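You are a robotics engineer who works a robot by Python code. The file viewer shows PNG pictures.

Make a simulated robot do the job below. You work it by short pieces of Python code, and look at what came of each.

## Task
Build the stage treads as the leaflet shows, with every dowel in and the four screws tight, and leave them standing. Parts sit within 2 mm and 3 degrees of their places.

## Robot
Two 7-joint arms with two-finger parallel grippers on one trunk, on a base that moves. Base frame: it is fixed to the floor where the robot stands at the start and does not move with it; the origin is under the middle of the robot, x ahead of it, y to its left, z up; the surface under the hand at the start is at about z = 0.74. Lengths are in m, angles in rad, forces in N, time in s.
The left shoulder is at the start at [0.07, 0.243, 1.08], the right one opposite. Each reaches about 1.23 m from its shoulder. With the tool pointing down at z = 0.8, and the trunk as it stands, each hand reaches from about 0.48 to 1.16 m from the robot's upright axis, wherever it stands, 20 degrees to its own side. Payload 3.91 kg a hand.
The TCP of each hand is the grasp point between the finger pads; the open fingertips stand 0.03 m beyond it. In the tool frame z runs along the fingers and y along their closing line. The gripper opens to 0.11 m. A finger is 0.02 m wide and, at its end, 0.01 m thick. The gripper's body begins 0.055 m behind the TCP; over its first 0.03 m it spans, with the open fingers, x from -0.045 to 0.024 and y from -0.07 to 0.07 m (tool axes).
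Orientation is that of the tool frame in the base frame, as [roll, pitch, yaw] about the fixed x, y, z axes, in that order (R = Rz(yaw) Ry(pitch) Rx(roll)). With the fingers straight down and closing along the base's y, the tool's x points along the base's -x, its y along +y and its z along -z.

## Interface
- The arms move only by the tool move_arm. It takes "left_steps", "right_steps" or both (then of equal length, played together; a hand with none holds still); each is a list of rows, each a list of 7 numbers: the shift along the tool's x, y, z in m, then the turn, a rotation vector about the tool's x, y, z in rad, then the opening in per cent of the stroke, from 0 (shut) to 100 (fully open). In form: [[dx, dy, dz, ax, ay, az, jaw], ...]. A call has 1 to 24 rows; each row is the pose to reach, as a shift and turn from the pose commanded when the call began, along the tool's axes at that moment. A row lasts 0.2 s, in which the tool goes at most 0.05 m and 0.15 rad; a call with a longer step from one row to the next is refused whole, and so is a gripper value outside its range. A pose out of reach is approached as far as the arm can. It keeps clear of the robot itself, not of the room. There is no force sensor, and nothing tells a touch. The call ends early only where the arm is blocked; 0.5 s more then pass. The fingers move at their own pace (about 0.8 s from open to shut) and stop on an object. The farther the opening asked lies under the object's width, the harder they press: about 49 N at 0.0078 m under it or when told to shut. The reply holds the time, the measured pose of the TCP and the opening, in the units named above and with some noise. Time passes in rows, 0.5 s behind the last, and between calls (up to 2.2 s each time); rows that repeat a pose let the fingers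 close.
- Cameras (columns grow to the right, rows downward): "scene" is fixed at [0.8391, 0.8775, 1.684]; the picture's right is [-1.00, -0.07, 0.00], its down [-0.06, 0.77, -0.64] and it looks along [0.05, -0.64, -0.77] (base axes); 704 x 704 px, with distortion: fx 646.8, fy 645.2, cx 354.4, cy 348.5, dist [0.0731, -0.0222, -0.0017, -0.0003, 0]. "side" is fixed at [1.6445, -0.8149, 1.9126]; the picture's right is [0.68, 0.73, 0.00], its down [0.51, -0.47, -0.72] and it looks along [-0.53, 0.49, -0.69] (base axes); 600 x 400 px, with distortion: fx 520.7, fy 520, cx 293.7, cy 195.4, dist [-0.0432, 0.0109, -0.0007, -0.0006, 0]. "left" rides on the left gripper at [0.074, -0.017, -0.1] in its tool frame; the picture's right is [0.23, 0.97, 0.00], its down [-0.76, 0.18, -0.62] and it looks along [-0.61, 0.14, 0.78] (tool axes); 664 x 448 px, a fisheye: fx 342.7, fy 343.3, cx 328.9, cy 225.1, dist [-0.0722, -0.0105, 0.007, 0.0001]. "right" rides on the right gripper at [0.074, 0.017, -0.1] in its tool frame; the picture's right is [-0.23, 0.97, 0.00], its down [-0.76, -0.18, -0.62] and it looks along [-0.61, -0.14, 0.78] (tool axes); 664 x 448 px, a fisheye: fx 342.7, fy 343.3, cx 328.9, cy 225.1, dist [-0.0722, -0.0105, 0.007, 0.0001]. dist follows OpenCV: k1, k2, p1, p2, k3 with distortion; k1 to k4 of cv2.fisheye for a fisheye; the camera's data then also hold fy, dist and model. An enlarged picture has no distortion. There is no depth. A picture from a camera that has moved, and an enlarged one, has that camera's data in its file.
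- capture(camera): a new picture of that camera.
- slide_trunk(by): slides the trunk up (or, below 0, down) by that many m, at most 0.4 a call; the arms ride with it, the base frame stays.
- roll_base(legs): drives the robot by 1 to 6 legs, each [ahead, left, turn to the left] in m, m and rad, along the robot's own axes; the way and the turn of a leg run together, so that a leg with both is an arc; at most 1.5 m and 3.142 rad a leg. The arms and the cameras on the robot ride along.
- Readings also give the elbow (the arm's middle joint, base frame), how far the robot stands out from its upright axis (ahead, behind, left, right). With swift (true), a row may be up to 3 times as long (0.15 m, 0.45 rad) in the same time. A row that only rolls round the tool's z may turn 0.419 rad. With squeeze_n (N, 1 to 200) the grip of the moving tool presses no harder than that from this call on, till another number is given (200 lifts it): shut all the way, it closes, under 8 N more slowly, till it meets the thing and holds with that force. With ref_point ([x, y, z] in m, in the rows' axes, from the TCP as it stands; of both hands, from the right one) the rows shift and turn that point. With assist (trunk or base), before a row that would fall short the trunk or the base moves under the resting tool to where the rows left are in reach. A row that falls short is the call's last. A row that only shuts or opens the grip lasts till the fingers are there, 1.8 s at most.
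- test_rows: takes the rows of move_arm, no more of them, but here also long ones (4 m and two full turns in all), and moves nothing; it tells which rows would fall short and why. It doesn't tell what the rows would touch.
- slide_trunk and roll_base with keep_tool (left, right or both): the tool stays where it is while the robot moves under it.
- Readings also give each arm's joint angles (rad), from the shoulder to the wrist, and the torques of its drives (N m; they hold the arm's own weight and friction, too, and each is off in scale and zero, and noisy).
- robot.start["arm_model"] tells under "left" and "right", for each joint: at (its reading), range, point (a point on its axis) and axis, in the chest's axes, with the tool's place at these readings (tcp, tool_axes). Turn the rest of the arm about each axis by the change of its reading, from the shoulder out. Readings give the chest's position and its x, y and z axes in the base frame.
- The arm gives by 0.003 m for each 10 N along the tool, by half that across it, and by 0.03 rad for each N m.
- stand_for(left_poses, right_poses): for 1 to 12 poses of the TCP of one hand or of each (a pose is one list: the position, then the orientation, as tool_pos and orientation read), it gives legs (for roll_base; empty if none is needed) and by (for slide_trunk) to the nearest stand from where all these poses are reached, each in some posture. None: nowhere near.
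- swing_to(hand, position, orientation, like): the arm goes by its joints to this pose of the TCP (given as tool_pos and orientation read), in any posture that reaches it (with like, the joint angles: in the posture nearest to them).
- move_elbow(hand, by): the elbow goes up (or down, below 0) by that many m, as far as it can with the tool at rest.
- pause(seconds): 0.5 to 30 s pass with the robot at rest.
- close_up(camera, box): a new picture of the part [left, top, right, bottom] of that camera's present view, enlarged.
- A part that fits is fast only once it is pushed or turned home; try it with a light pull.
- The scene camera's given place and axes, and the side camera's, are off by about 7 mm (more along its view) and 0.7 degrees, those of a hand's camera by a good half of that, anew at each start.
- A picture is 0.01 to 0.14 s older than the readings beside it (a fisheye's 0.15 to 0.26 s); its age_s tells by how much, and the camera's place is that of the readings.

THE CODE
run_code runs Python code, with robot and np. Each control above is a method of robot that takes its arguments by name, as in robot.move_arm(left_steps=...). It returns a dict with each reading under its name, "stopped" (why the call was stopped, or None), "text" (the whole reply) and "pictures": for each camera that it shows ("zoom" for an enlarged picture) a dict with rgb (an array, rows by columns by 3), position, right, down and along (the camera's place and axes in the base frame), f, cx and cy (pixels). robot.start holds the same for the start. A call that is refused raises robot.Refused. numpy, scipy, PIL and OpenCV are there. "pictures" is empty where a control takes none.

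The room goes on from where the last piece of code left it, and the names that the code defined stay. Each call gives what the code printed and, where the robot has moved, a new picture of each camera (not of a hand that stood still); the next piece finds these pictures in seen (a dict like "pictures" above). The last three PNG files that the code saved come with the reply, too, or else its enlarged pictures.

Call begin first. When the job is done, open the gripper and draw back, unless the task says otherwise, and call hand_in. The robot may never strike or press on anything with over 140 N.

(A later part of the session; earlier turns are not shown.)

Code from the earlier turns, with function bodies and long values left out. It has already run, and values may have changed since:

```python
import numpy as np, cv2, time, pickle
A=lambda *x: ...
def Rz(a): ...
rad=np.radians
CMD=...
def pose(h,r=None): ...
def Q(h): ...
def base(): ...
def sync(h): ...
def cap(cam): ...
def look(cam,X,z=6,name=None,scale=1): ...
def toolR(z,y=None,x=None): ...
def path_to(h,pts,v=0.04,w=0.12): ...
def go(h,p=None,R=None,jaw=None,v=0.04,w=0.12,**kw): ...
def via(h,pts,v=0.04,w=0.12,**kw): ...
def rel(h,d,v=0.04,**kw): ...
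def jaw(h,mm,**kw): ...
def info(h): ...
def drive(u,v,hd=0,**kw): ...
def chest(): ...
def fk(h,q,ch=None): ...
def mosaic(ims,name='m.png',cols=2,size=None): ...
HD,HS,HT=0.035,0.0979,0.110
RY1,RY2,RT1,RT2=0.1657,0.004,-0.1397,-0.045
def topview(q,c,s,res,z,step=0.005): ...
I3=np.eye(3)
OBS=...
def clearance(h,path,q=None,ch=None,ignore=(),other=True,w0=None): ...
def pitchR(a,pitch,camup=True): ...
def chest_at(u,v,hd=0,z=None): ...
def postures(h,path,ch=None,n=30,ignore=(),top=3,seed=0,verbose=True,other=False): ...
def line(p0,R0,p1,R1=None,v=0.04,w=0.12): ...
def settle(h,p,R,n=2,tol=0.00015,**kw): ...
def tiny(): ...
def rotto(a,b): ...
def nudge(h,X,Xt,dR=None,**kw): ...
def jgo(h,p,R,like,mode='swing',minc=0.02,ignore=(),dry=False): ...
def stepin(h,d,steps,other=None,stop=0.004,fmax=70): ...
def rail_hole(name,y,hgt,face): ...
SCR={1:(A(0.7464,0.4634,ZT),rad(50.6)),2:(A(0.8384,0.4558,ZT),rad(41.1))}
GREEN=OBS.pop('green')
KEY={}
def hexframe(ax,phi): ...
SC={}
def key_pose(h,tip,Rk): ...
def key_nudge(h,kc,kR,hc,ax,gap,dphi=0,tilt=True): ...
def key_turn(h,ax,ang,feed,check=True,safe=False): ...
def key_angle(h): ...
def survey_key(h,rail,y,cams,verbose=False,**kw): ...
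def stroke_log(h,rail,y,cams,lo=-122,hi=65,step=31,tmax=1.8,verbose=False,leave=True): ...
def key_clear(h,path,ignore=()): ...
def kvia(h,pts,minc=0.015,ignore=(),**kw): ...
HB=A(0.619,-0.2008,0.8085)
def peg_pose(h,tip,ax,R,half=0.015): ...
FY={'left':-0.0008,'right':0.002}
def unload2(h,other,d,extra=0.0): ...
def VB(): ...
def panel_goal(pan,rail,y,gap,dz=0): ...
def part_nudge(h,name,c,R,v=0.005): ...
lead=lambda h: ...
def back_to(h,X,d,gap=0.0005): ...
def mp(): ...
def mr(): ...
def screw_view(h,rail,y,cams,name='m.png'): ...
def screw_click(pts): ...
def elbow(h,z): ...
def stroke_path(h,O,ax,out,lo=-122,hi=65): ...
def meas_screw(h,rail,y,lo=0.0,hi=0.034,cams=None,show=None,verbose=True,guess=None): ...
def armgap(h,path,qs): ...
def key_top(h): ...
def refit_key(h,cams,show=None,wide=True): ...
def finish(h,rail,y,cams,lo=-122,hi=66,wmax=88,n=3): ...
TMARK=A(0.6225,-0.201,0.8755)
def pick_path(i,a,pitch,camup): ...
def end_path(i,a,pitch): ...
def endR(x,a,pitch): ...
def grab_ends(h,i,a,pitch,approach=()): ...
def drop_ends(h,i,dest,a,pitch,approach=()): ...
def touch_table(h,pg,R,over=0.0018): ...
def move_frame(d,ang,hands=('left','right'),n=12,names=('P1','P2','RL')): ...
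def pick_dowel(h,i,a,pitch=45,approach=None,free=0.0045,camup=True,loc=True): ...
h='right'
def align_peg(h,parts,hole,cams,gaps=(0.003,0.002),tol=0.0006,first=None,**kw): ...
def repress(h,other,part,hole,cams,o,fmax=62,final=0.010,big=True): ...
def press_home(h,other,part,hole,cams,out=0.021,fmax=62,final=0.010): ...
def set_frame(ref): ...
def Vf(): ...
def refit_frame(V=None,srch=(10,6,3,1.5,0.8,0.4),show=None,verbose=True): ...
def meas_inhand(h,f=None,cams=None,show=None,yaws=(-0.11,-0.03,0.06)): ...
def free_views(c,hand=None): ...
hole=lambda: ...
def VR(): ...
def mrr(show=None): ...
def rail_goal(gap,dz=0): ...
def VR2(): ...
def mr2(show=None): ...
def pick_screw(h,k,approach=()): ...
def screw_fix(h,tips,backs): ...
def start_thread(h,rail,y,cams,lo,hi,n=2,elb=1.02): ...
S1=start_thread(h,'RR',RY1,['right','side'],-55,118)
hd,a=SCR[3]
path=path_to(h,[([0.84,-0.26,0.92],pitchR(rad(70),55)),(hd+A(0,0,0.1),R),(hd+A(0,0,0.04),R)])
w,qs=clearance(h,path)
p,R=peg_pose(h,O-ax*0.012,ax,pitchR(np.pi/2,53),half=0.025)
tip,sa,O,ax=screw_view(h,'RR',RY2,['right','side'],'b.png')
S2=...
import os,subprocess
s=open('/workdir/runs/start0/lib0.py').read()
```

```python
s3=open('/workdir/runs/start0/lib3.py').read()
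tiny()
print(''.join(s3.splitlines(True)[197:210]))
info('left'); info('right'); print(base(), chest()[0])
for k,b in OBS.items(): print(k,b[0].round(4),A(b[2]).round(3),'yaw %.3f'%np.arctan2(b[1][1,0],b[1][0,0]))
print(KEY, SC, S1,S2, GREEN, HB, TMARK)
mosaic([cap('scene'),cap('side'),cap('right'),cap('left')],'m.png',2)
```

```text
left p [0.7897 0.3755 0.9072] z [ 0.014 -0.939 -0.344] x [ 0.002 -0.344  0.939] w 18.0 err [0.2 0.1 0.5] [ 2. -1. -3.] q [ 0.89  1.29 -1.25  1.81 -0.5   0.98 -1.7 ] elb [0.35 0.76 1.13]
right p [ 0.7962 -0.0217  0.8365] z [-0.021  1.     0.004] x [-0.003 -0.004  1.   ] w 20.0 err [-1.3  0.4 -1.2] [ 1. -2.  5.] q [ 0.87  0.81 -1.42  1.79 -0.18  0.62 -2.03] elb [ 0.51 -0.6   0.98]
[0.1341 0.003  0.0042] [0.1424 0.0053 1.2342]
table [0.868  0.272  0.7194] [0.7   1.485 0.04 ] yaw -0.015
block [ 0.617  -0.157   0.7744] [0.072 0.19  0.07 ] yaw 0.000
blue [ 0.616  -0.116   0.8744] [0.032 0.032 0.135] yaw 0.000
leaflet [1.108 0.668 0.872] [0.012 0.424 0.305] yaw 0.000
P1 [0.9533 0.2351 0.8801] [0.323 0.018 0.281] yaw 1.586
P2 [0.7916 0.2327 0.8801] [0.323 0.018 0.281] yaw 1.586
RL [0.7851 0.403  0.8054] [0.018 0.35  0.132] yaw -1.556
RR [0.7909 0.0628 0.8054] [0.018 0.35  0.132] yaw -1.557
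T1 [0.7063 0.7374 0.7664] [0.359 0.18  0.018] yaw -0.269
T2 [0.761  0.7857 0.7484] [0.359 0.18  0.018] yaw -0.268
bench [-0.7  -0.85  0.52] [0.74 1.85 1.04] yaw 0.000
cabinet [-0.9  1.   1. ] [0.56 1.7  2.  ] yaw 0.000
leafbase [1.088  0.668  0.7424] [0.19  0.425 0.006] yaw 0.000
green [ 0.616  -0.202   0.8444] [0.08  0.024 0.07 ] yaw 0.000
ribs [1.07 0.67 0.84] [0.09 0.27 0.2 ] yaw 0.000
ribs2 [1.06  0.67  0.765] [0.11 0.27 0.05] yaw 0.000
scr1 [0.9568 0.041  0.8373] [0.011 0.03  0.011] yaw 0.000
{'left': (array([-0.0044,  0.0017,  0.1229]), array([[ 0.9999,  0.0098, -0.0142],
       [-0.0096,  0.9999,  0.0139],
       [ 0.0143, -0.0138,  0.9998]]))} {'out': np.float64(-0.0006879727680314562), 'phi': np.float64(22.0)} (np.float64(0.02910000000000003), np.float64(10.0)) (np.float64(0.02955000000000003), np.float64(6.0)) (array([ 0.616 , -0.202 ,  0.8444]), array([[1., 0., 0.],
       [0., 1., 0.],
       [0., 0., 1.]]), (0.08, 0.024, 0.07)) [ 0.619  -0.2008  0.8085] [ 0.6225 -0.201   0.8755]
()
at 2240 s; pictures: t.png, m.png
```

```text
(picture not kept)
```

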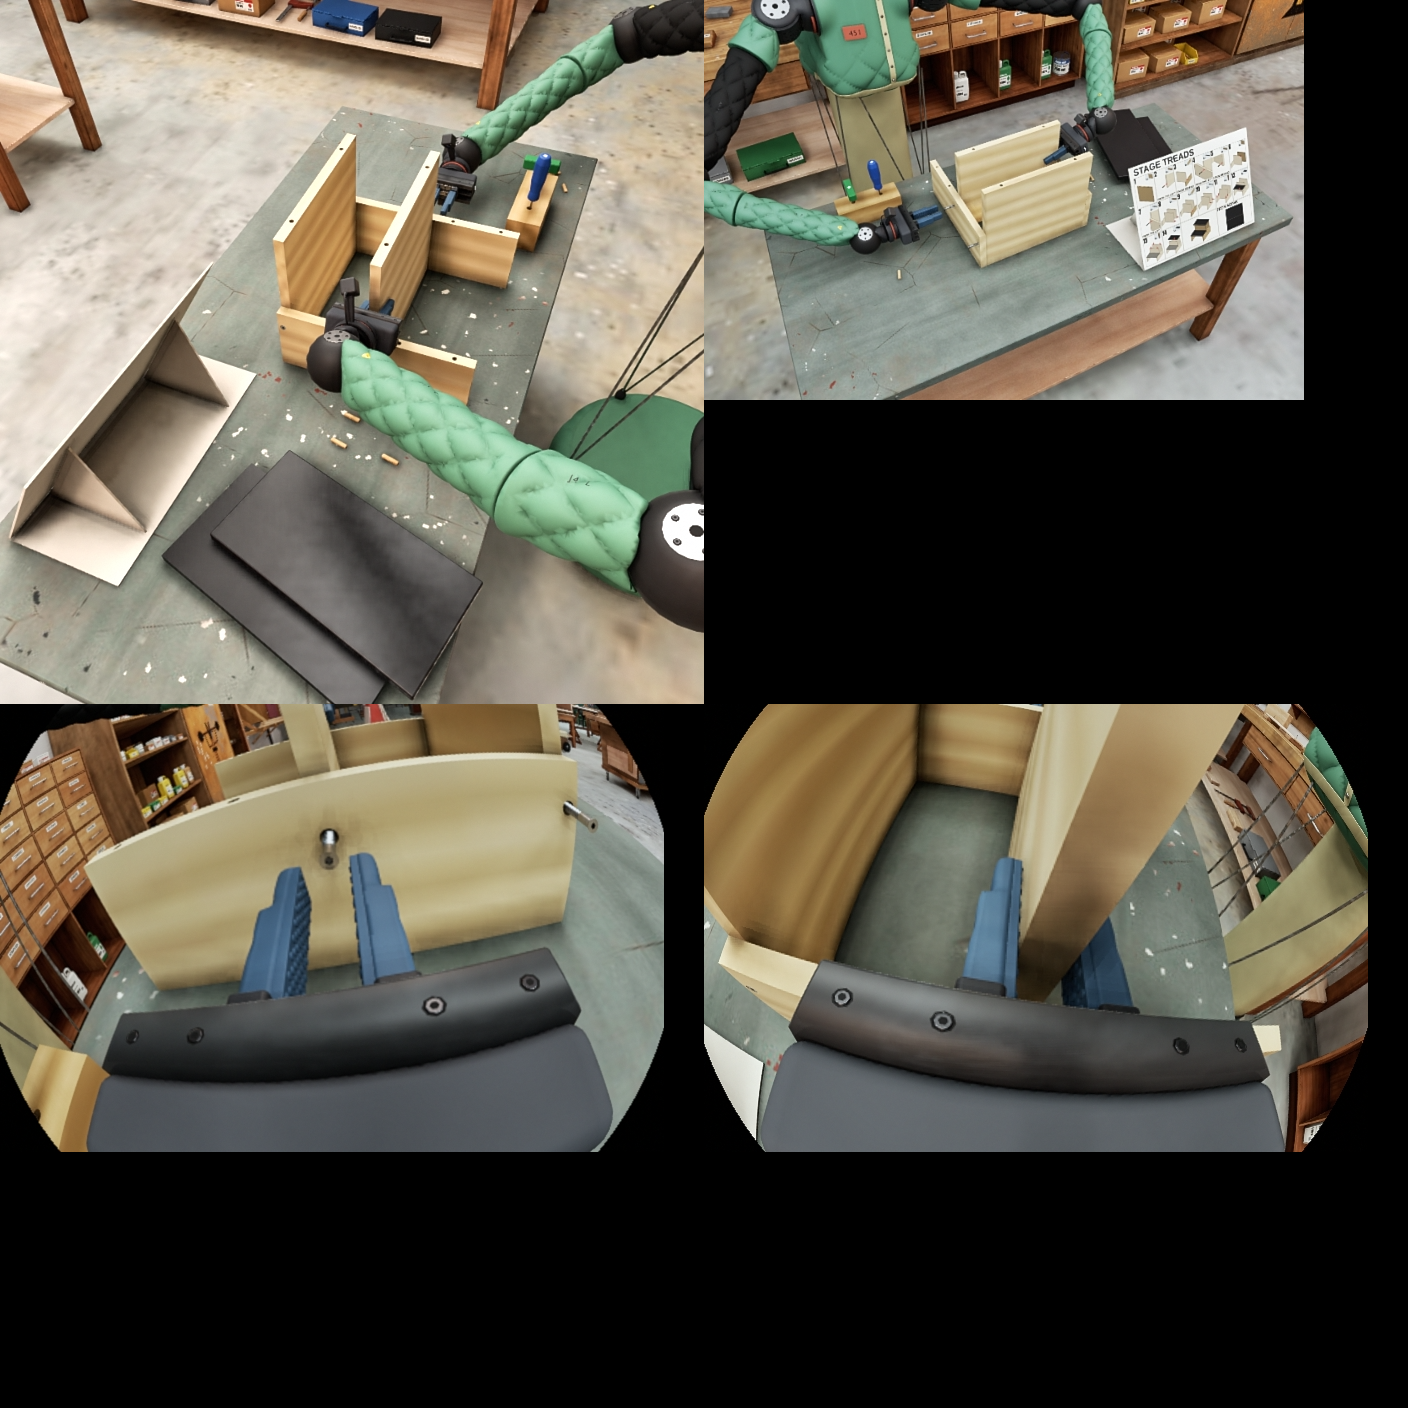

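```python
tiny()
h='right'
Rg=Rz(-0.04)@toolR([0,0,-1],x=[0,1,0]); pg=A(TMARK[0],TMARK[1],0.8705)
path=line(pg+A(0,0,0.12),Rg,pg)
print(fk(h,Q(h))[2][1])
for u in (0.134,0.08,0.03):
    print(u); postures(h,path,chest_at(u,0.003),ignore=['green'])
O,ax=rail_hole('RR',RY2,HS,1); print(O,ax, rail_hole('RR',RY1,HS,1))
KEY['right']=(A(0,FY['right'],0.1234),I3.copy())
for y in (RY2,RY1):
    O,ax=rail_hole('RR',y,HS,1)
    for out in (0.035,0.0):
        print('y',y,out); postures(h,stroke_path(h,O,ax,out,-62,122),ignore=['green'],top=2)
```

```text
[ 0.2039 -0.236   1.2357]
0.134
 none
0.08
 1.31 [ 1.52  1.   -1.74  2.33 -1.73  1.44 -0.19] -> [ 1.43  0.98 -1.81  2.3  -1.87  1.36 -0.18] marg 0.17 j4 j6 1.36 clr 0.091 self 0.30 jump 0.07
 1.31 [ 1.04  0.97 -1.19  2.33 -1.83  1.72 -0.25] -> [ 0.95  0.97 -1.25  2.3  -1.96  1.64 -0.27] marg 0.17 j4 j6 1.64 clr 0.091 self 0.28 jump 0.07
 1.28 [ 0.83  0.9  -0.95  2.33  1.25 -1.86  2.85] -> [ 0.74  0.92 -1.02  2.3   1.12 -1.76  2.81] marg 0.14 j7 j6 1.76 clr 0.091 self 0.27 jump 0.07
0.03
 1.43 [ 1.48  0.97 -1.68  2.22 -1.72  1.46 -0.27] -> [ 1.4   0.95 -1.73  2.19 -1.83  1.38 -0.26] marg 0.28 j4 j6 1.38 clr 0.091 self 0.30 jump 0.06
 1.43 [ 1.08  0.94 -1.21  2.22 -1.82  1.71 -0.32] -> [ 0.99  0.94 -1.26  2.19 -1.94  1.62 -0.34] marg 0.28 j4 j6 1.62 clr 0.091 self 0.28 jump 0.06
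 1.29 [ 1.26  0.96 -1.42  2.22  1.37 -1.59  2.85] -> [ 1.17  0.96 -1.47  2.19  1.25 -1.52  2.84] marg 0.14 j7 j6 1.52 clr 0.091 self 0.29 jump 0.06
[0.795  0.0539 0.8373] [-0.0138  0.9999 -0.    ] (array([0.9567, 0.0561, 0.8373]), array([-0.0138,  0.9999, -0.    ]))
y 0.004 0.035
 1.26 [ 0.4   0.75 -0.74  1.76 -0.76  0.91 -2.66] -> [ 0.93  0.93 -1.5   1.79 -0.07  0.73  0.03] marg 0.35 j7 j6 0.73 clr 0.051 self 0.21 jump 0.39
 1.08 [ 0.25  0.58 -0.47  1.76 -1.01  1.08 -2.49] -> [ 0.65  0.88 -1.11  1.79 -0.42  0.77  0.31] marg 0.52 j7 j6 0.77 clr 0.011 self 0.16 jump 0.42
y 0.004 0.0
 1.27 [ 0.44  0.72 -0.8   1.77 -0.77  0.86 -2.65] -> [ 0.98  0.89 -1.56  1.79 -0.02  0.67 -0.01] marg 0.36 j7 j6 0.67 clr 0.051 self 0.21 jump 0.39
 1.08 [ 0.62  0.82 -1.08  1.77 -0.5   0.75 -2.85] -> [ 1.21  0.86 -1.87  1.79  0.3   0.7  -0.27] marg 0.16 j7 j6 0.67 clr 0.051 self 0.24 jump 0.37
y 0.1657 0.035
 1.07 [ 0.8   0.66 -1.09  1.35 -0.45  1.   -2.85] -> [ 1.25  0.71 -1.83  1.38  0.24  0.94 -0.08] marg 0.16 j7 j6 0.93 clr 0.051 self 0.25 jump 0.40
 1.04 [ 0.53  0.44 -0.52  1.35 -0.98  1.22 -2.56] -> [ 0.81  0.68 -1.11  1.38 -0.43  0.98  0.36] marg 0.45 j7 j6 0.98 clr 0.013 self 0.18 jump 0.43
y 0.1657 0.0
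 1.07 [ 0.82  0.63 -1.12  1.36 -0.45  0.95 -2.85] -> [ 1.27  0.67 -1.86  1.39  0.29  0.91 -0.11] marg 0.16 j7 j6 0.88 clr 0.051 self 0.24 jump 0.40
 1.01 [ 0.54  0.41 -0.55  1.36 -1.01  1.19 -2.55] -> [ 0.82  0.64 -1.12  1.39 -0.45  0.94  0.37] marg 0.47 j7 j6 0.94 clr 0.007 self 0.18 jump 0.43
at 2240 s; pictures: t.png
```

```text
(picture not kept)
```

```python
tiny()
h='right'
O,ax=rail_hole('RR',RY2,HS,1); OBS['scr2']=(O-ax*0.015,I3,(0.011,0.03,0.011))
rel(h,[0,-0.04,0.0],v=0.02); rel(h,[0.04,-0.04,0.17])
pl,Rl=pose('left'); jaw('left',45,safe=False)
drive(0.05,0.003,keep_tool='left'); info('left'); info('right')
settle('left',pl,Rl,2); jaw('left',0,safe=False,squeeze_n=200); sync('left'); info('left')
Rg=Rz(-0.04)@toolR([0,0,-1],x=[0,1,0]); pg=A(TMARK[0],TMARK[1],0.8705)
o=postures(h,line(pg+A(0,0,0.12),Rg,pg),ignore=['green'])
jgo(h,pg+A(0,0,0.13),Rg,[1.08,0.94,-1.21,2.22,-1.82,1.71,-0.32],dry=True)
path=path_to(h,[(pg+A(0.1,-0.04,0.14),Rg),(pg+A(0,0,0.13),Rg)]); w,qs=clearance(h,path); print({k:v for k,v in w.items() if v[0]<0.05},qs[-1].round(2))
```

```text
base [0.0561 0.     0.0052]
left p [0.7936 0.373  0.9078] z [ 0.013 -0.94  -0.342] x [ 0.004 -0.342  0.94 ] w 44.9 err [0. 0. 0.] [0. 0. 0.] q [ 0.94  1.15 -1.22  1.62 -0.54  1.07 -1.64] elb [0.33 0.73 1.1 ]
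right p [ 0.7571 -0.1043  1.0046] z [-0.016  1.     0.002] x [ 0.    -0.002  1.   ] w 20.0 err [0. 0. 0.] [0. 0. 0.] q [ 1.1   0.98 -1.4   1.89 -0.15  0.68 -1.8 ] elb [ 0.43 -0.67  1.09]
left p [0.7911 0.375  0.9057] z [ 0.013 -0.939 -0.344] x [-0.001 -0.344  0.939] w 17.8 err [0. 0. 0.] [0. 0. 0.] q [ 0.94  1.16 -1.22  1.62 -0.54  1.07 -1.65] elb [0.33 0.73 1.1 ]
 1.38 [ 1.51  0.98 -1.72  2.26 -1.72  1.44 -0.23] -> [ 1.42  0.97 -1.78  2.24 -1.85  1.37 -0.22] marg 0.23 j4 j6 1.37 clr 0.091 self 0.30 jump 0.07
 1.38 [ 1.06  0.95 -1.2   2.26 -1.83  1.71 -0.29] -> [ 0.97  0.96 -1.26  2.24 -1.95  1.63 -0.31] marg 0.23 j4 j6 1.63 clr 0.091 self 0.28 jump 0.07
 1.28 [ 1.06  0.95 -1.2   2.26  1.31 -1.71  2.85] -> [ 0.97  0.96 -1.26  2.24  1.19 -1.63  2.83] marg 0.14 j7 j6 1.63 clr 0.091 self 0.28 jump 0.07
[ 1.13  0.96 -1.16  2.3  -1.72  1.77 -0.25] 18 {('hand', 'blue'): (0.007, 12), ('hand', 'green'): (0.073, 14)}
{} [ 2.16  0.83 -2.34  2.3  -1.47  1.09 -0.24]
at 2247 s; pictures: scene, right, side, t.png
```

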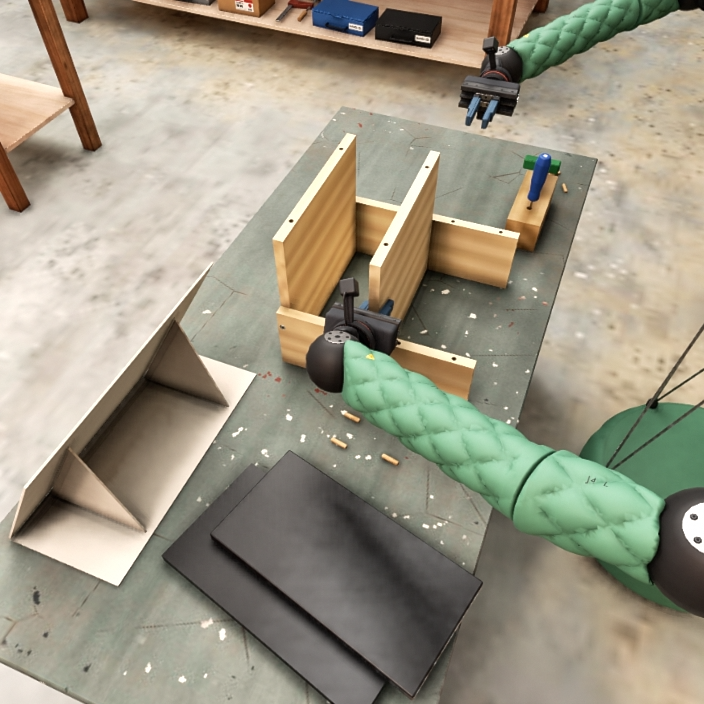

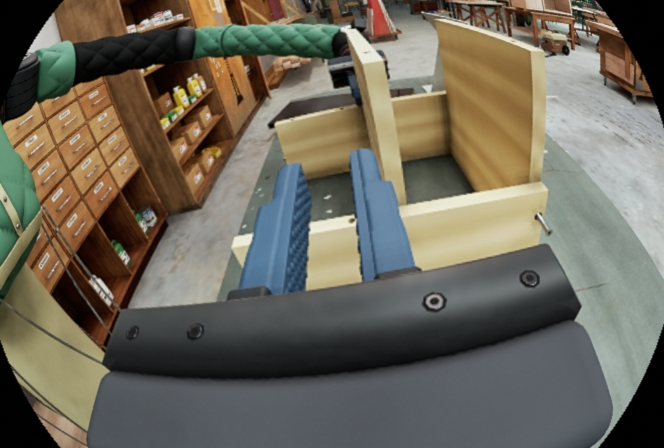

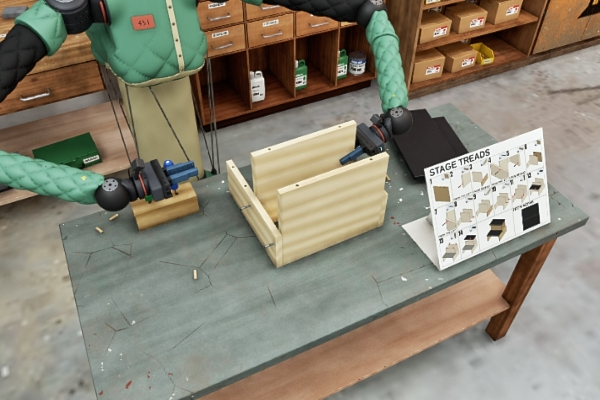

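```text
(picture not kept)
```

```python
tiny()
h='right'
via(h,[(pg+A(0.12,-0.03,0.14),Rg,100),(pg+A(0,0,0.12),Rg)]); info(h)
sync(h); settle(h,pg+A(0,0,0.10),Rg,2)
go(h,CMD[h][0]-A(0,0,0.04),v=0.02); settle(h,pg+A(0,0,0.06),Rg,2)
q=look(h,TMARK,2.5); qs_=look('side',TMARK,6); qc=look('scene',TMARK,6)
mosaic([topview(q,TMARK,0.12,0.00025,0.8755),topview(qs_,TMARK,0.12,0.00025,0.8755),topview(qc,TMARK,0.12,0.00025,0.8755)],'m.png',3); info(h)
```

```text
right p [ 0.622  -0.2012  0.9911] z [ 0.006  0.002 -1.   ] x [0.043 0.999 0.002] w 110.0 err [-0.5 -0.2  0.6] [ 2. -6. -3.] q [ 1.98  0.91 -2.15  2.3  -1.57  1.22 -0.21] elb [ 0.46 -0.65  1.36]
right p [ 0.6222 -0.2019  0.9298] z [ 0.005  0.009 -1.   ] x [0.041 0.999 0.009] w 110.0 err [ 0.7 -0.9  0.4] [1. 1. 7.] q [ 1.9   0.89 -2.2   2.28 -1.67  1.14 -0.18] elb [ 0.47 -0.64  1.33]
at 2255 s; pictures: scene, right, side, t.png, m.png
```

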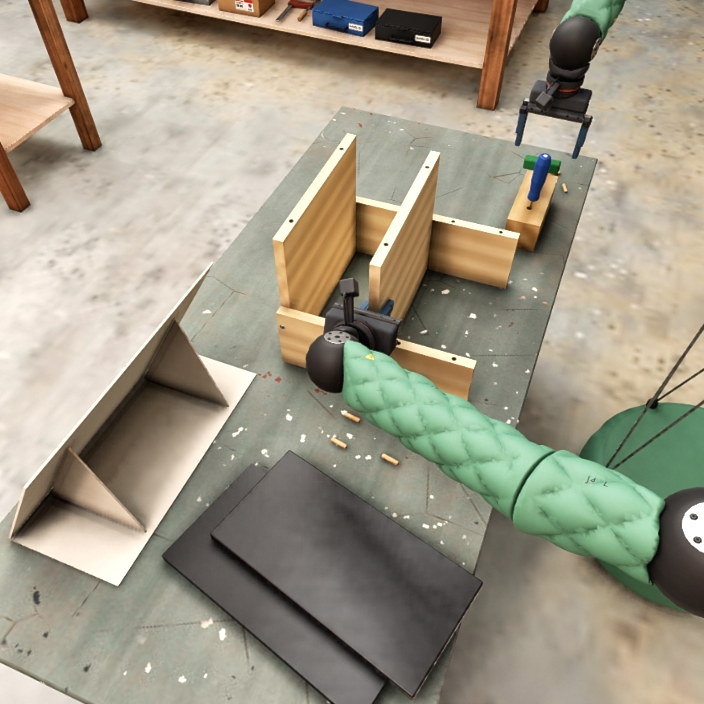

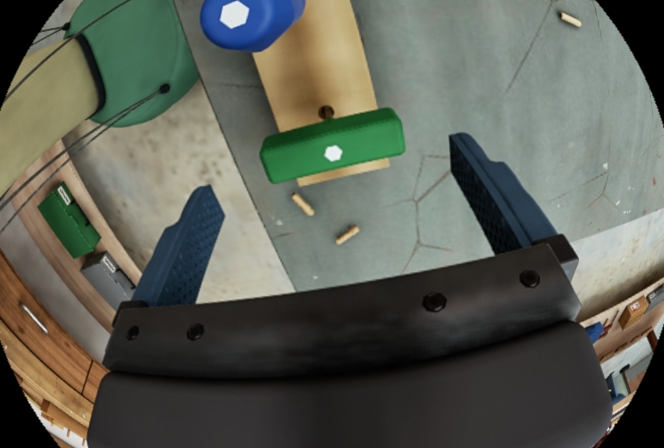

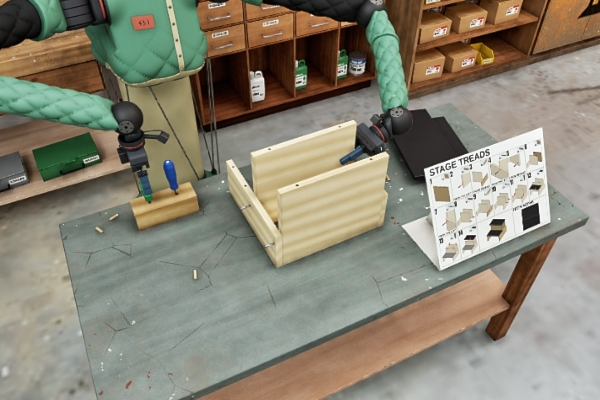

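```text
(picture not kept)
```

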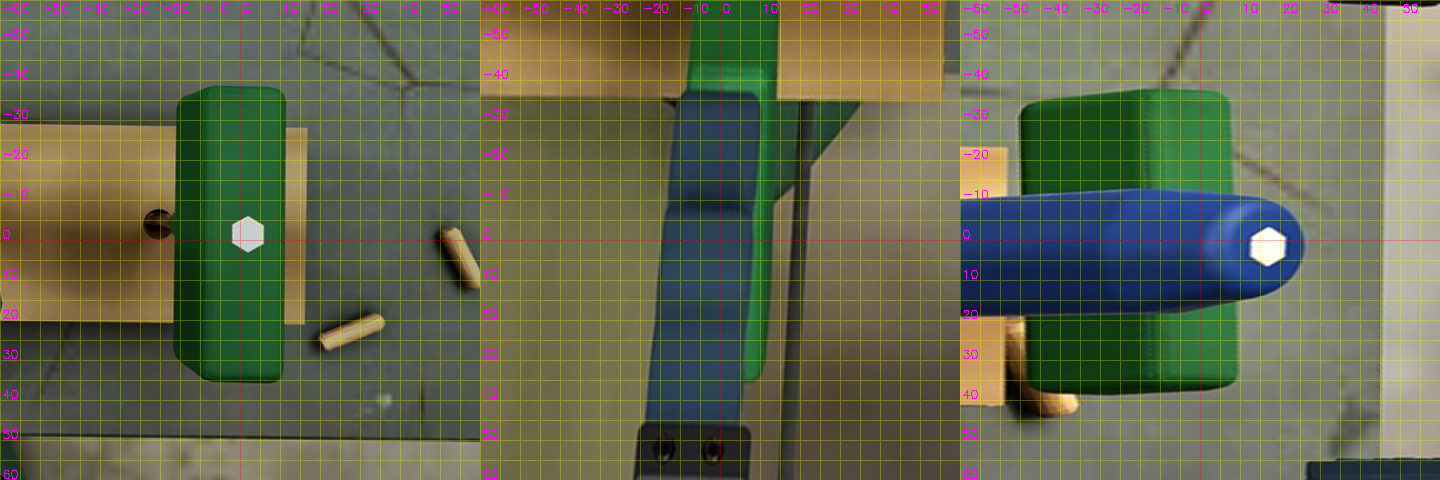

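```python
tiny()
h='right'
t,R=pose(h)
Rg=Rz(-0.015)@toolR([0,0,-1],x=[0,1,0]); TM=A(0.624,-0.2028,0.8755); pg=A(TM[0],TM[1],0.8705)-Rg[:,1]*FY[h]
settle(h,pg+A(0,0,0.06),Rg,2); go(h,CMD[h][0]-A(0,0,0.06),v=0.015,touch=['green'],ignore=['green']); settle(h,pg,Rg,2); info(h)
q0=look(h,TM,2.5)
jaw(h,0,safe=False,squeeze_n=200); info(h); q1=look(h,TM,2.5)
mosaic([topview(q0,TM,0.12,0.00025,0.8755),topview(q1,TM,0.12,0.00025,0.8755),look('side',TM,6)],'m.png',3)
```

```text
right p [ 0.6221 -0.2038  0.8707] z [ 0.001  0.002 -1.   ] x [0.011 1.    0.002] w 110.0 err [-2.4 -0.1 -0. ] [0. 6. 6.] q [ 1.76  0.89 -2.17  2.24 -1.78  1.14 -0.19] elb [ 0.49 -0.64  1.28]
right p [ 0.6226 -0.2039  0.8707] z [-0.005  0.003 -1.   ] x [0.009 1.    0.003] w 75.7 err [-1.8 -0.1 -0. ] [ 1. 11.  8.] q [ 1.75  0.89 -2.17  2.24 -1.77  1.14 -0.2 ] elb [ 0.49 -0.64  1.28]
at 2259 s; pictures: scene, right, side, t.png, m.png
```

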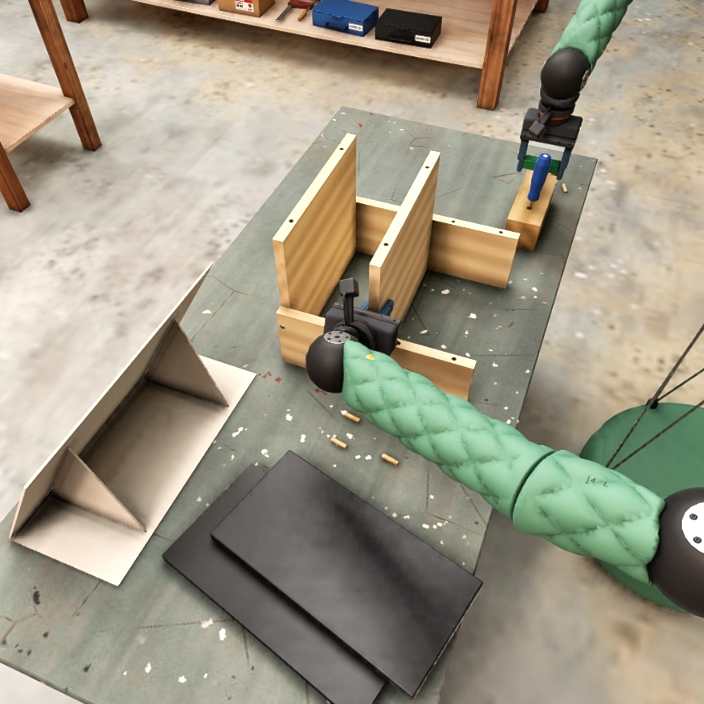

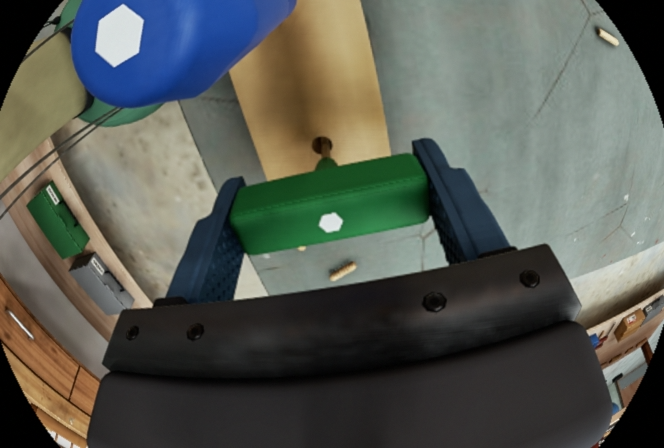

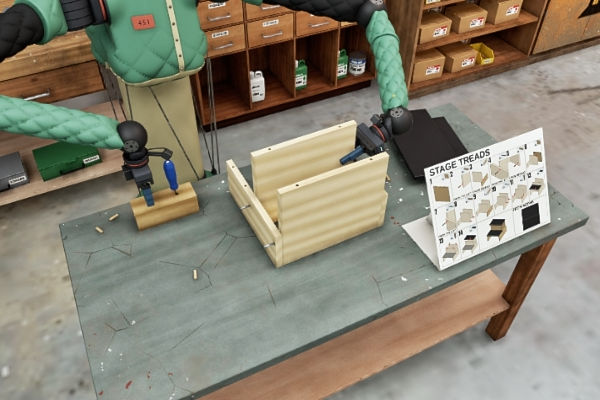

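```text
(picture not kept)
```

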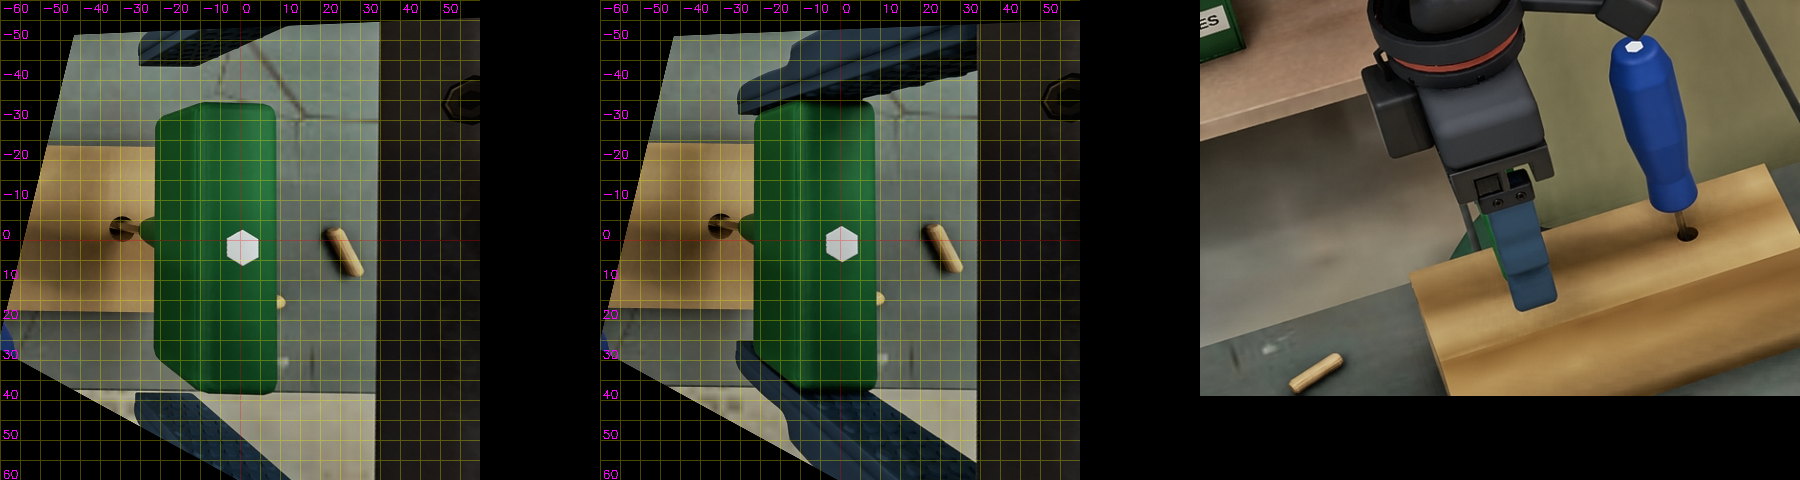

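```python
tiny()
h='right'
GP_R=pose(h); OBS.pop('green')
sync(h); rel(h,[0,0,0.075],v=0.012); rel(h,[0,0,0.04],v=0.02); rel(h,[0.09,-0.03,0.0],v=0.03); info(h)
KEY['right']=(A(0.001,FY['right'],0.1229),I3.copy())
refit_key(h,[h,'side','scene'],show='m.png')
```

```text
right p [ 0.7139 -0.2335  0.9867] z [-0.003  0.    -1.   ] x [0.007 1.    0.   ] w 75.7 err [1.3 0.3 1. ] [-3. -2.  2.] q [ 1.9   0.92 -2.08  2.1  -1.52  1.26 -0.44] elb [ 0.46 -0.65  1.33]
inl [(63, 66), (31, 39), (84, 98)] | d [-0.4, -5.0, 1.1, 35.9, 3.9, 16.5] [-0.3, 0.6, -1.0, 0.2, -0.0, -0.1] | sd [0.21, 0.08, 0.6] [0.15, 0.29, 0.6]
inl [(64, 66), (30, 30), (72, 85)] | d [0.0, -0.0, -0.0, 0.4, 0.5, 2.0] [-0.2, 0.6, 0.1, 0.3, 0.1, -0.0] | sd [0.13, 0.06, 0.28] [0.14, 0.24, 0.3]
key [  0.6  -4.4 123.9] [ 0.005 -0.036  0.999]
at 2263 s; pictures: scene, right, side, t.png, m.png
```

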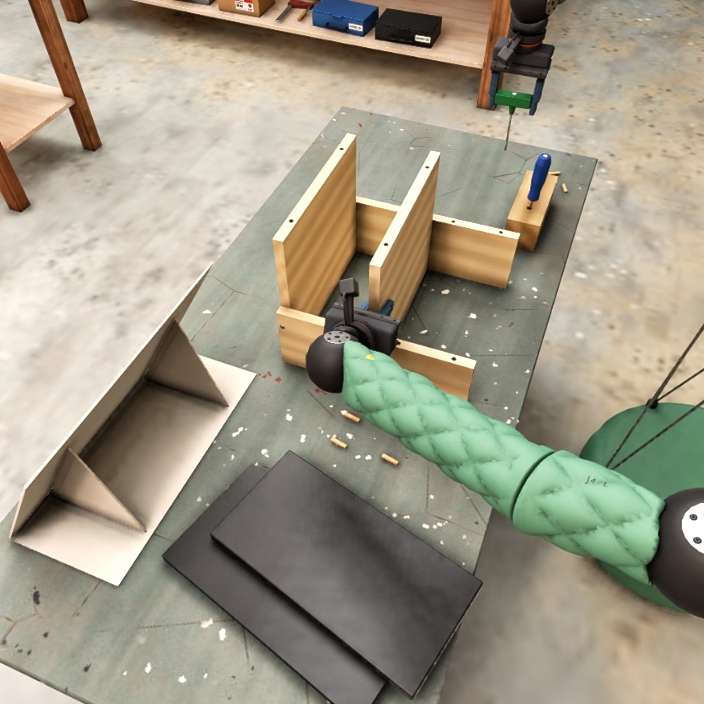

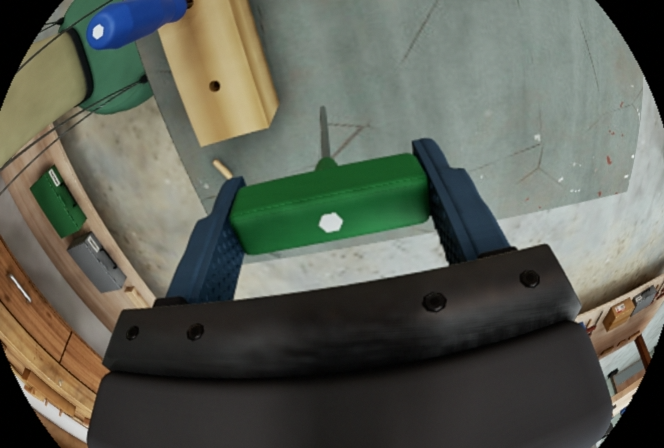

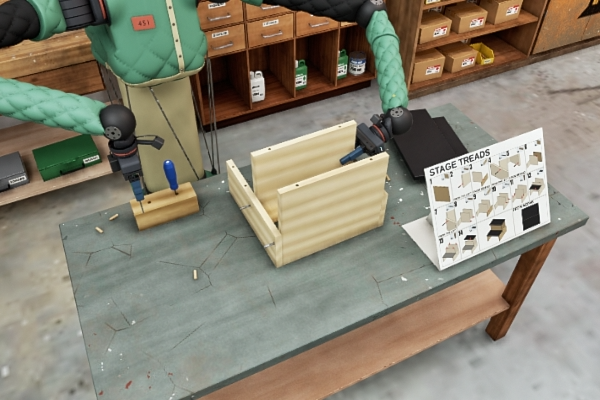

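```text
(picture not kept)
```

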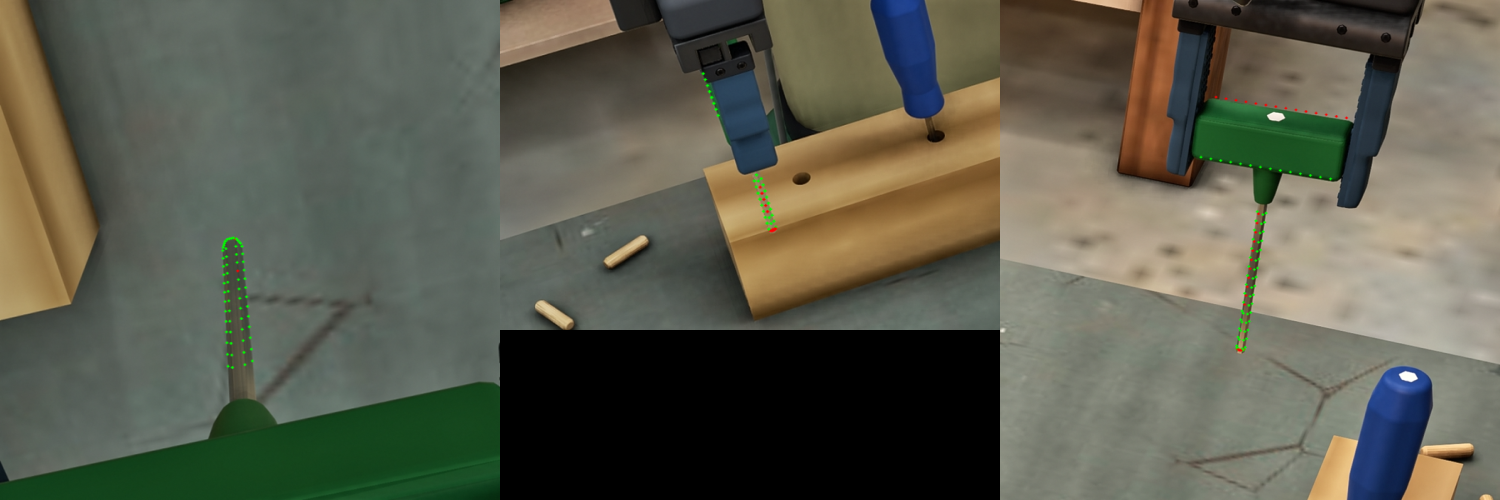

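```python
tiny()
h='right'; OBS.pop('scr2',None); OBS.pop('scr1',None)
O,ax=rail_hole('RR',RY2,HS,1)
p1,R1=key_pose(h,O-ax*0.06+A(0,0,0.08),hexframe(ax,30))
p2,R2=key_pose(h,O-ax*0.06,hexframe(ax,30))
pts=[(A(0.80,-0.22,1.0),None),(p1+A(0,0,0.02),R1),(p1,R1)]
path=path_to(h,pts); w,qs=clearance(h,path); print({k:v for k,v in w.items() if v[0]<0.05},qs[-1].round(2), {k:v for k,v in key_clear(h,path).items() if v[0]<0.06})
kvia(h,pts); info(h)
elbow(h,1.06)
kvia(h,[(p2,R2)]); elbow(h,1.0); settle(h,p2,R2,1)
refit_frame()
for out in (0.04,0.0):
    w,qs=clearance(h,stroke_path(h,O,ax,out,-62,122)); print({k:v for k,v in w.items() if v[0]<0.04},qs[0].round(2),qs[-1].round(2))
refit_key(h,[h,'side','scene'],show='m.png')
```

```text
{} [ 0.92  0.91 -1.27  1.72 -0.25  0.78 -1.83] {}
right p [ 0.7975 -0.1313  0.9185] z [ 0.023  1.    -0.009] x [-0.024  0.01   1.   ] w 75.7 err [ 0.1 -1.2  1.2] [-5. -5. -1.] q [ 0.9   0.91 -1.25  1.72 -0.28  0.78 -1.82] elb [ 0.41 -0.64  1.02]
right p [ 0.7976 -0.1311  0.9181] z [ 0.025  1.    -0.011] x [-0.024  0.011  1.   ] w 75.7 err [0. 0. 0.] [0. 0. 0.] q [ 1.02  0.92 -1.41  1.72 -0.13  0.76 -1.93] elb [ 0.43 -0.65  1.05]
right p [ 0.7967 -0.1278  0.8353] z [ 0.025  1.    -0.005] x [-0.02   0.005  1.   ] w 75.7 err [0. 0. 0.] [0. 0. 0.] q [ 0.9   0.86 -1.37  1.61 -0.16  0.81 -2.01] elb [ 0.42 -0.63  1.01]
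frame moved [ 0.1 -0.1] -5.8 u_mid,v_L [0.7902 0.4125] yaw 9.0 [(550, 632), (680, 705)]
{('hand', 'table'): (0.0196, 7)} [ 0.72  0.79 -1.1   1.6  -0.39  0.86 -2.92] [ 1.3   0.81 -1.94  1.6   0.28  0.85 -0.19]
{('hand', 'table'): (0.0196, 7)} [ 0.73  0.74 -1.12  1.61 -0.41  0.81 -2.9 ] [ 1.32  0.75 -1.96  1.6   0.34  0.81 -0.23]
inl [(58, 62), (86, 99), (85, 110)] | d [-0.2, 0.1, 0.7, -2.9, -5.3, -1.7] [0.6, 0.4, -0.6, -0.3, 0.0, -0.5] | sd [0.22, 0.08, 0.6] [0.14, 0.6, 0.3]
inl [(56, 62), (84, 99), (86, 110)] | d [-0.0, -0.0, 0.1, 0.6, 0.1, 0.0] [0.5, 0.3, -0.6, -0.3, 0.0, -0.7] | sd [0.14, 0.06, 0.28] [0.14, 0.29, 0.25]
key [  0.4  -4.3 124.7] [-0.    -0.034  0.999]
at 2271 s; pictures: scene, right, side, t.png, m.png
```

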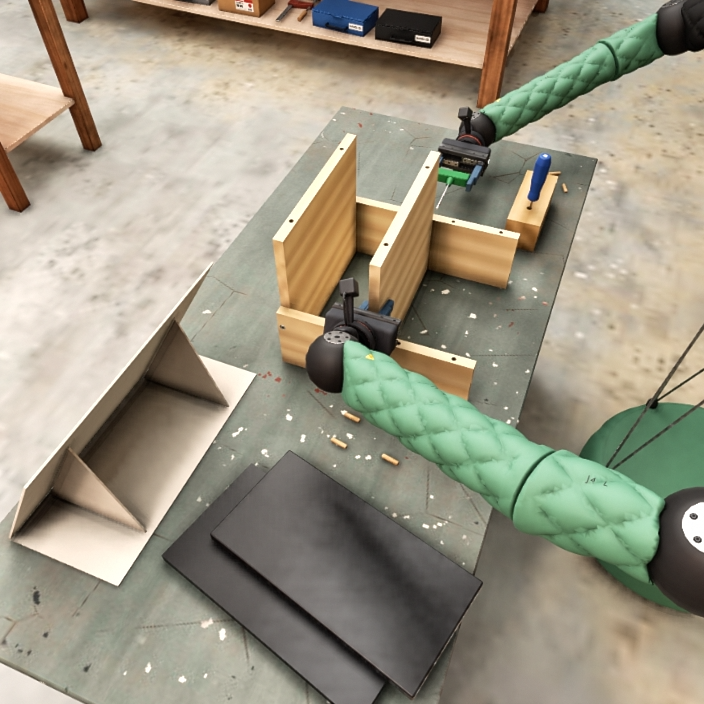

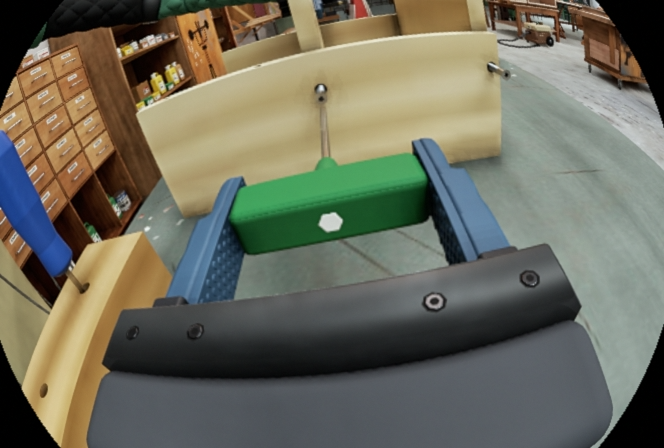

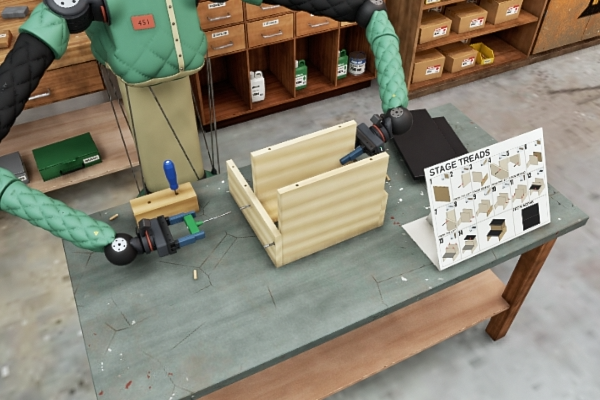

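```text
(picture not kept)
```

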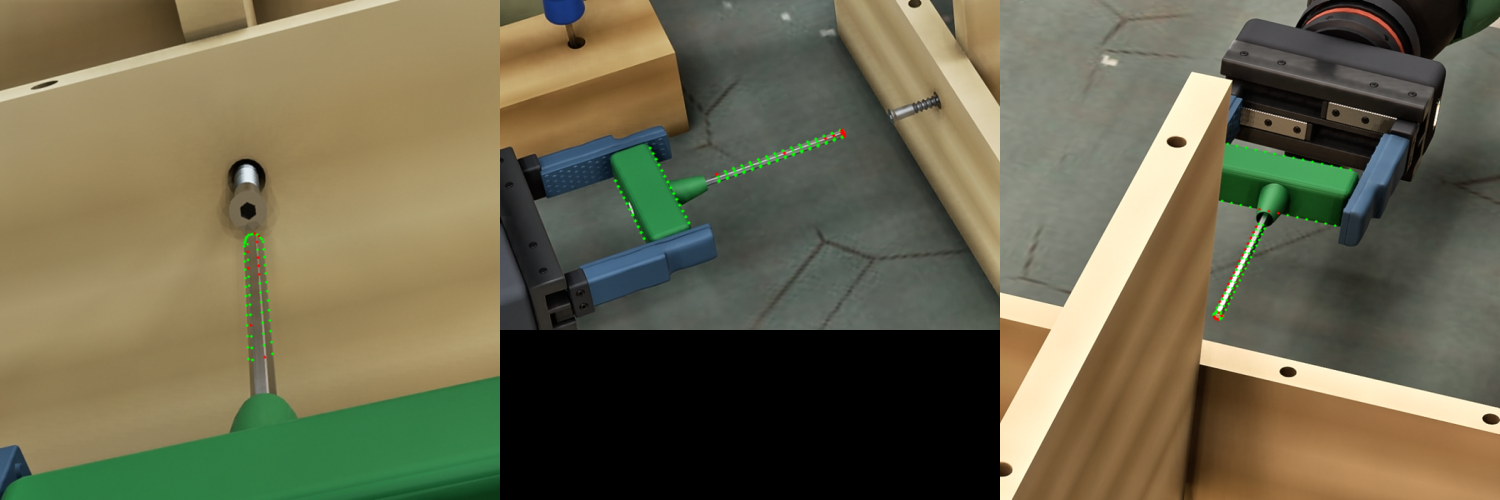

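```python
tiny()
h='right'; CAMS=['right','side']; LO,HI=-56,124
SC['out']=0.02955; SC['phi']=6.
O,ax=rail_hole('RR',RY2,HS,1)
rel(h,ax*0.017,v=0.01,safe=False)
kc,kR,hc,ax,dphi=survey_key(h,'RR',RY2,CAMS,verbose=True,show='a.png')
key_nudge(h,kc,kR,hc,ax,0.007)
key_turn(h,ax,rad(LO-key_angle(h)),0); info(h)
t=time.time()
stroke_log(h,'RR',RY2,CAMS,LO,HI,step=62,verbose=True); info(h); print(time.time()-t)
kc,kR,hc,ax,dphi=survey_key(h,'RR',RY2,CAMS,verbose=True,show='m.png')
```

```text
tip-head [  1.32 -14.25   2.25] out 29.70 phi 14(15) dphi 16 [(150, 167), (245, 269)]
right p [ 0.7962 -0.1077  0.8369] z [0.008 1.    0.028] x [-0.837 -0.009  0.547] w 75.7 err [-0.  -1.8  1.5] [ 5.  5. -0.] q [ 0.71  0.78 -1.09  1.6  -0.4   0.86 -2.81] elb [ 0.4  -0.6   0.94]
  tip-head [ 0.91 -8.68 -0.24] out 29.84 phi 6(18) dphi 28 [(148, 151), (220, 256)]
  tip-head [ 2.12 -6.84 -0.74] out 29.79 phi 6(19) dphi -0 [(130, 155), (220, 260)]
  engage 0 [-0.26  2.03  0.06] [(80, 111), (223, 247)]
out 29.84 dep 2.0 from -24 | 62:0.06/-6 124:0.30/-5 148:0.29/-2
right p [ 0.7956 -0.1066  0.8369] z [0.008 0.999 0.037] x [-0.838 -0.013  0.546] w 75.6 err [ 1.5 -2.3  1.5] [ 9. -1.  0.] q [ 0.7   0.78 -1.07  1.6  -0.41  0.86 -2.81] elb [ 0.4  -0.6   0.93]
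67.38293266296387
  tip-head [-1.24 -6.83  0.18] out 28.72 phi 18(8) dphi 16 [(85, 110), (240, 255)]
at 2294 s; pictures: scene, right, side, t.png, a.png, m.png
```

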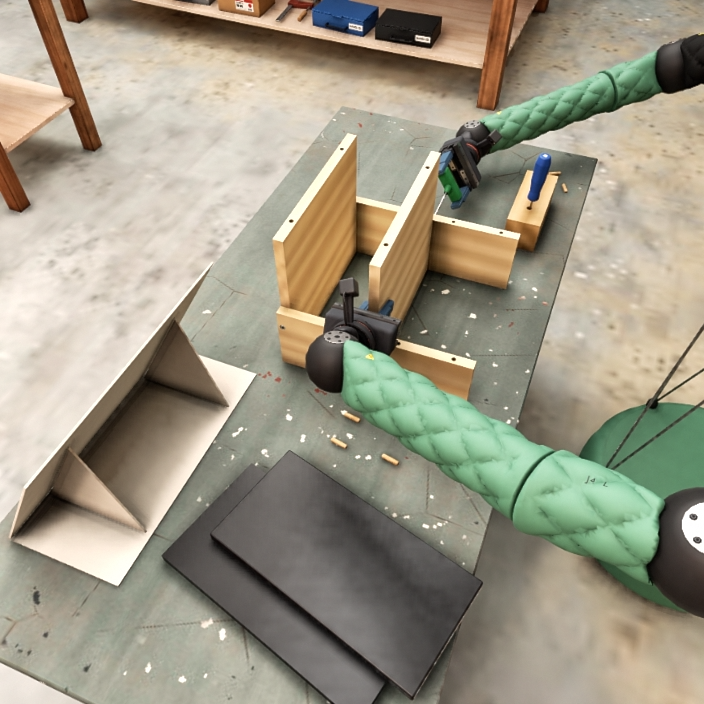

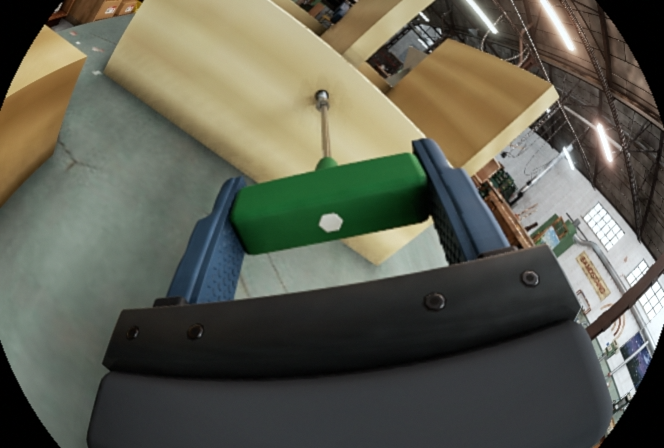

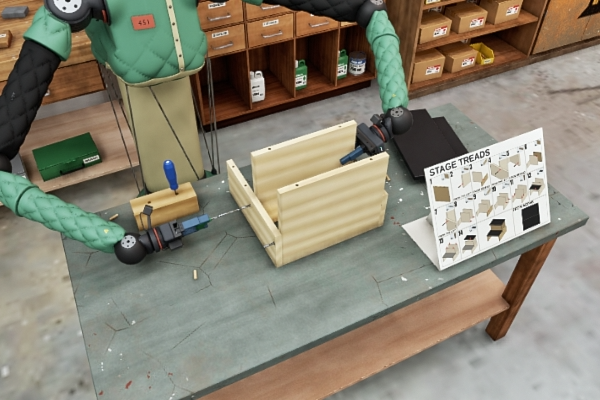

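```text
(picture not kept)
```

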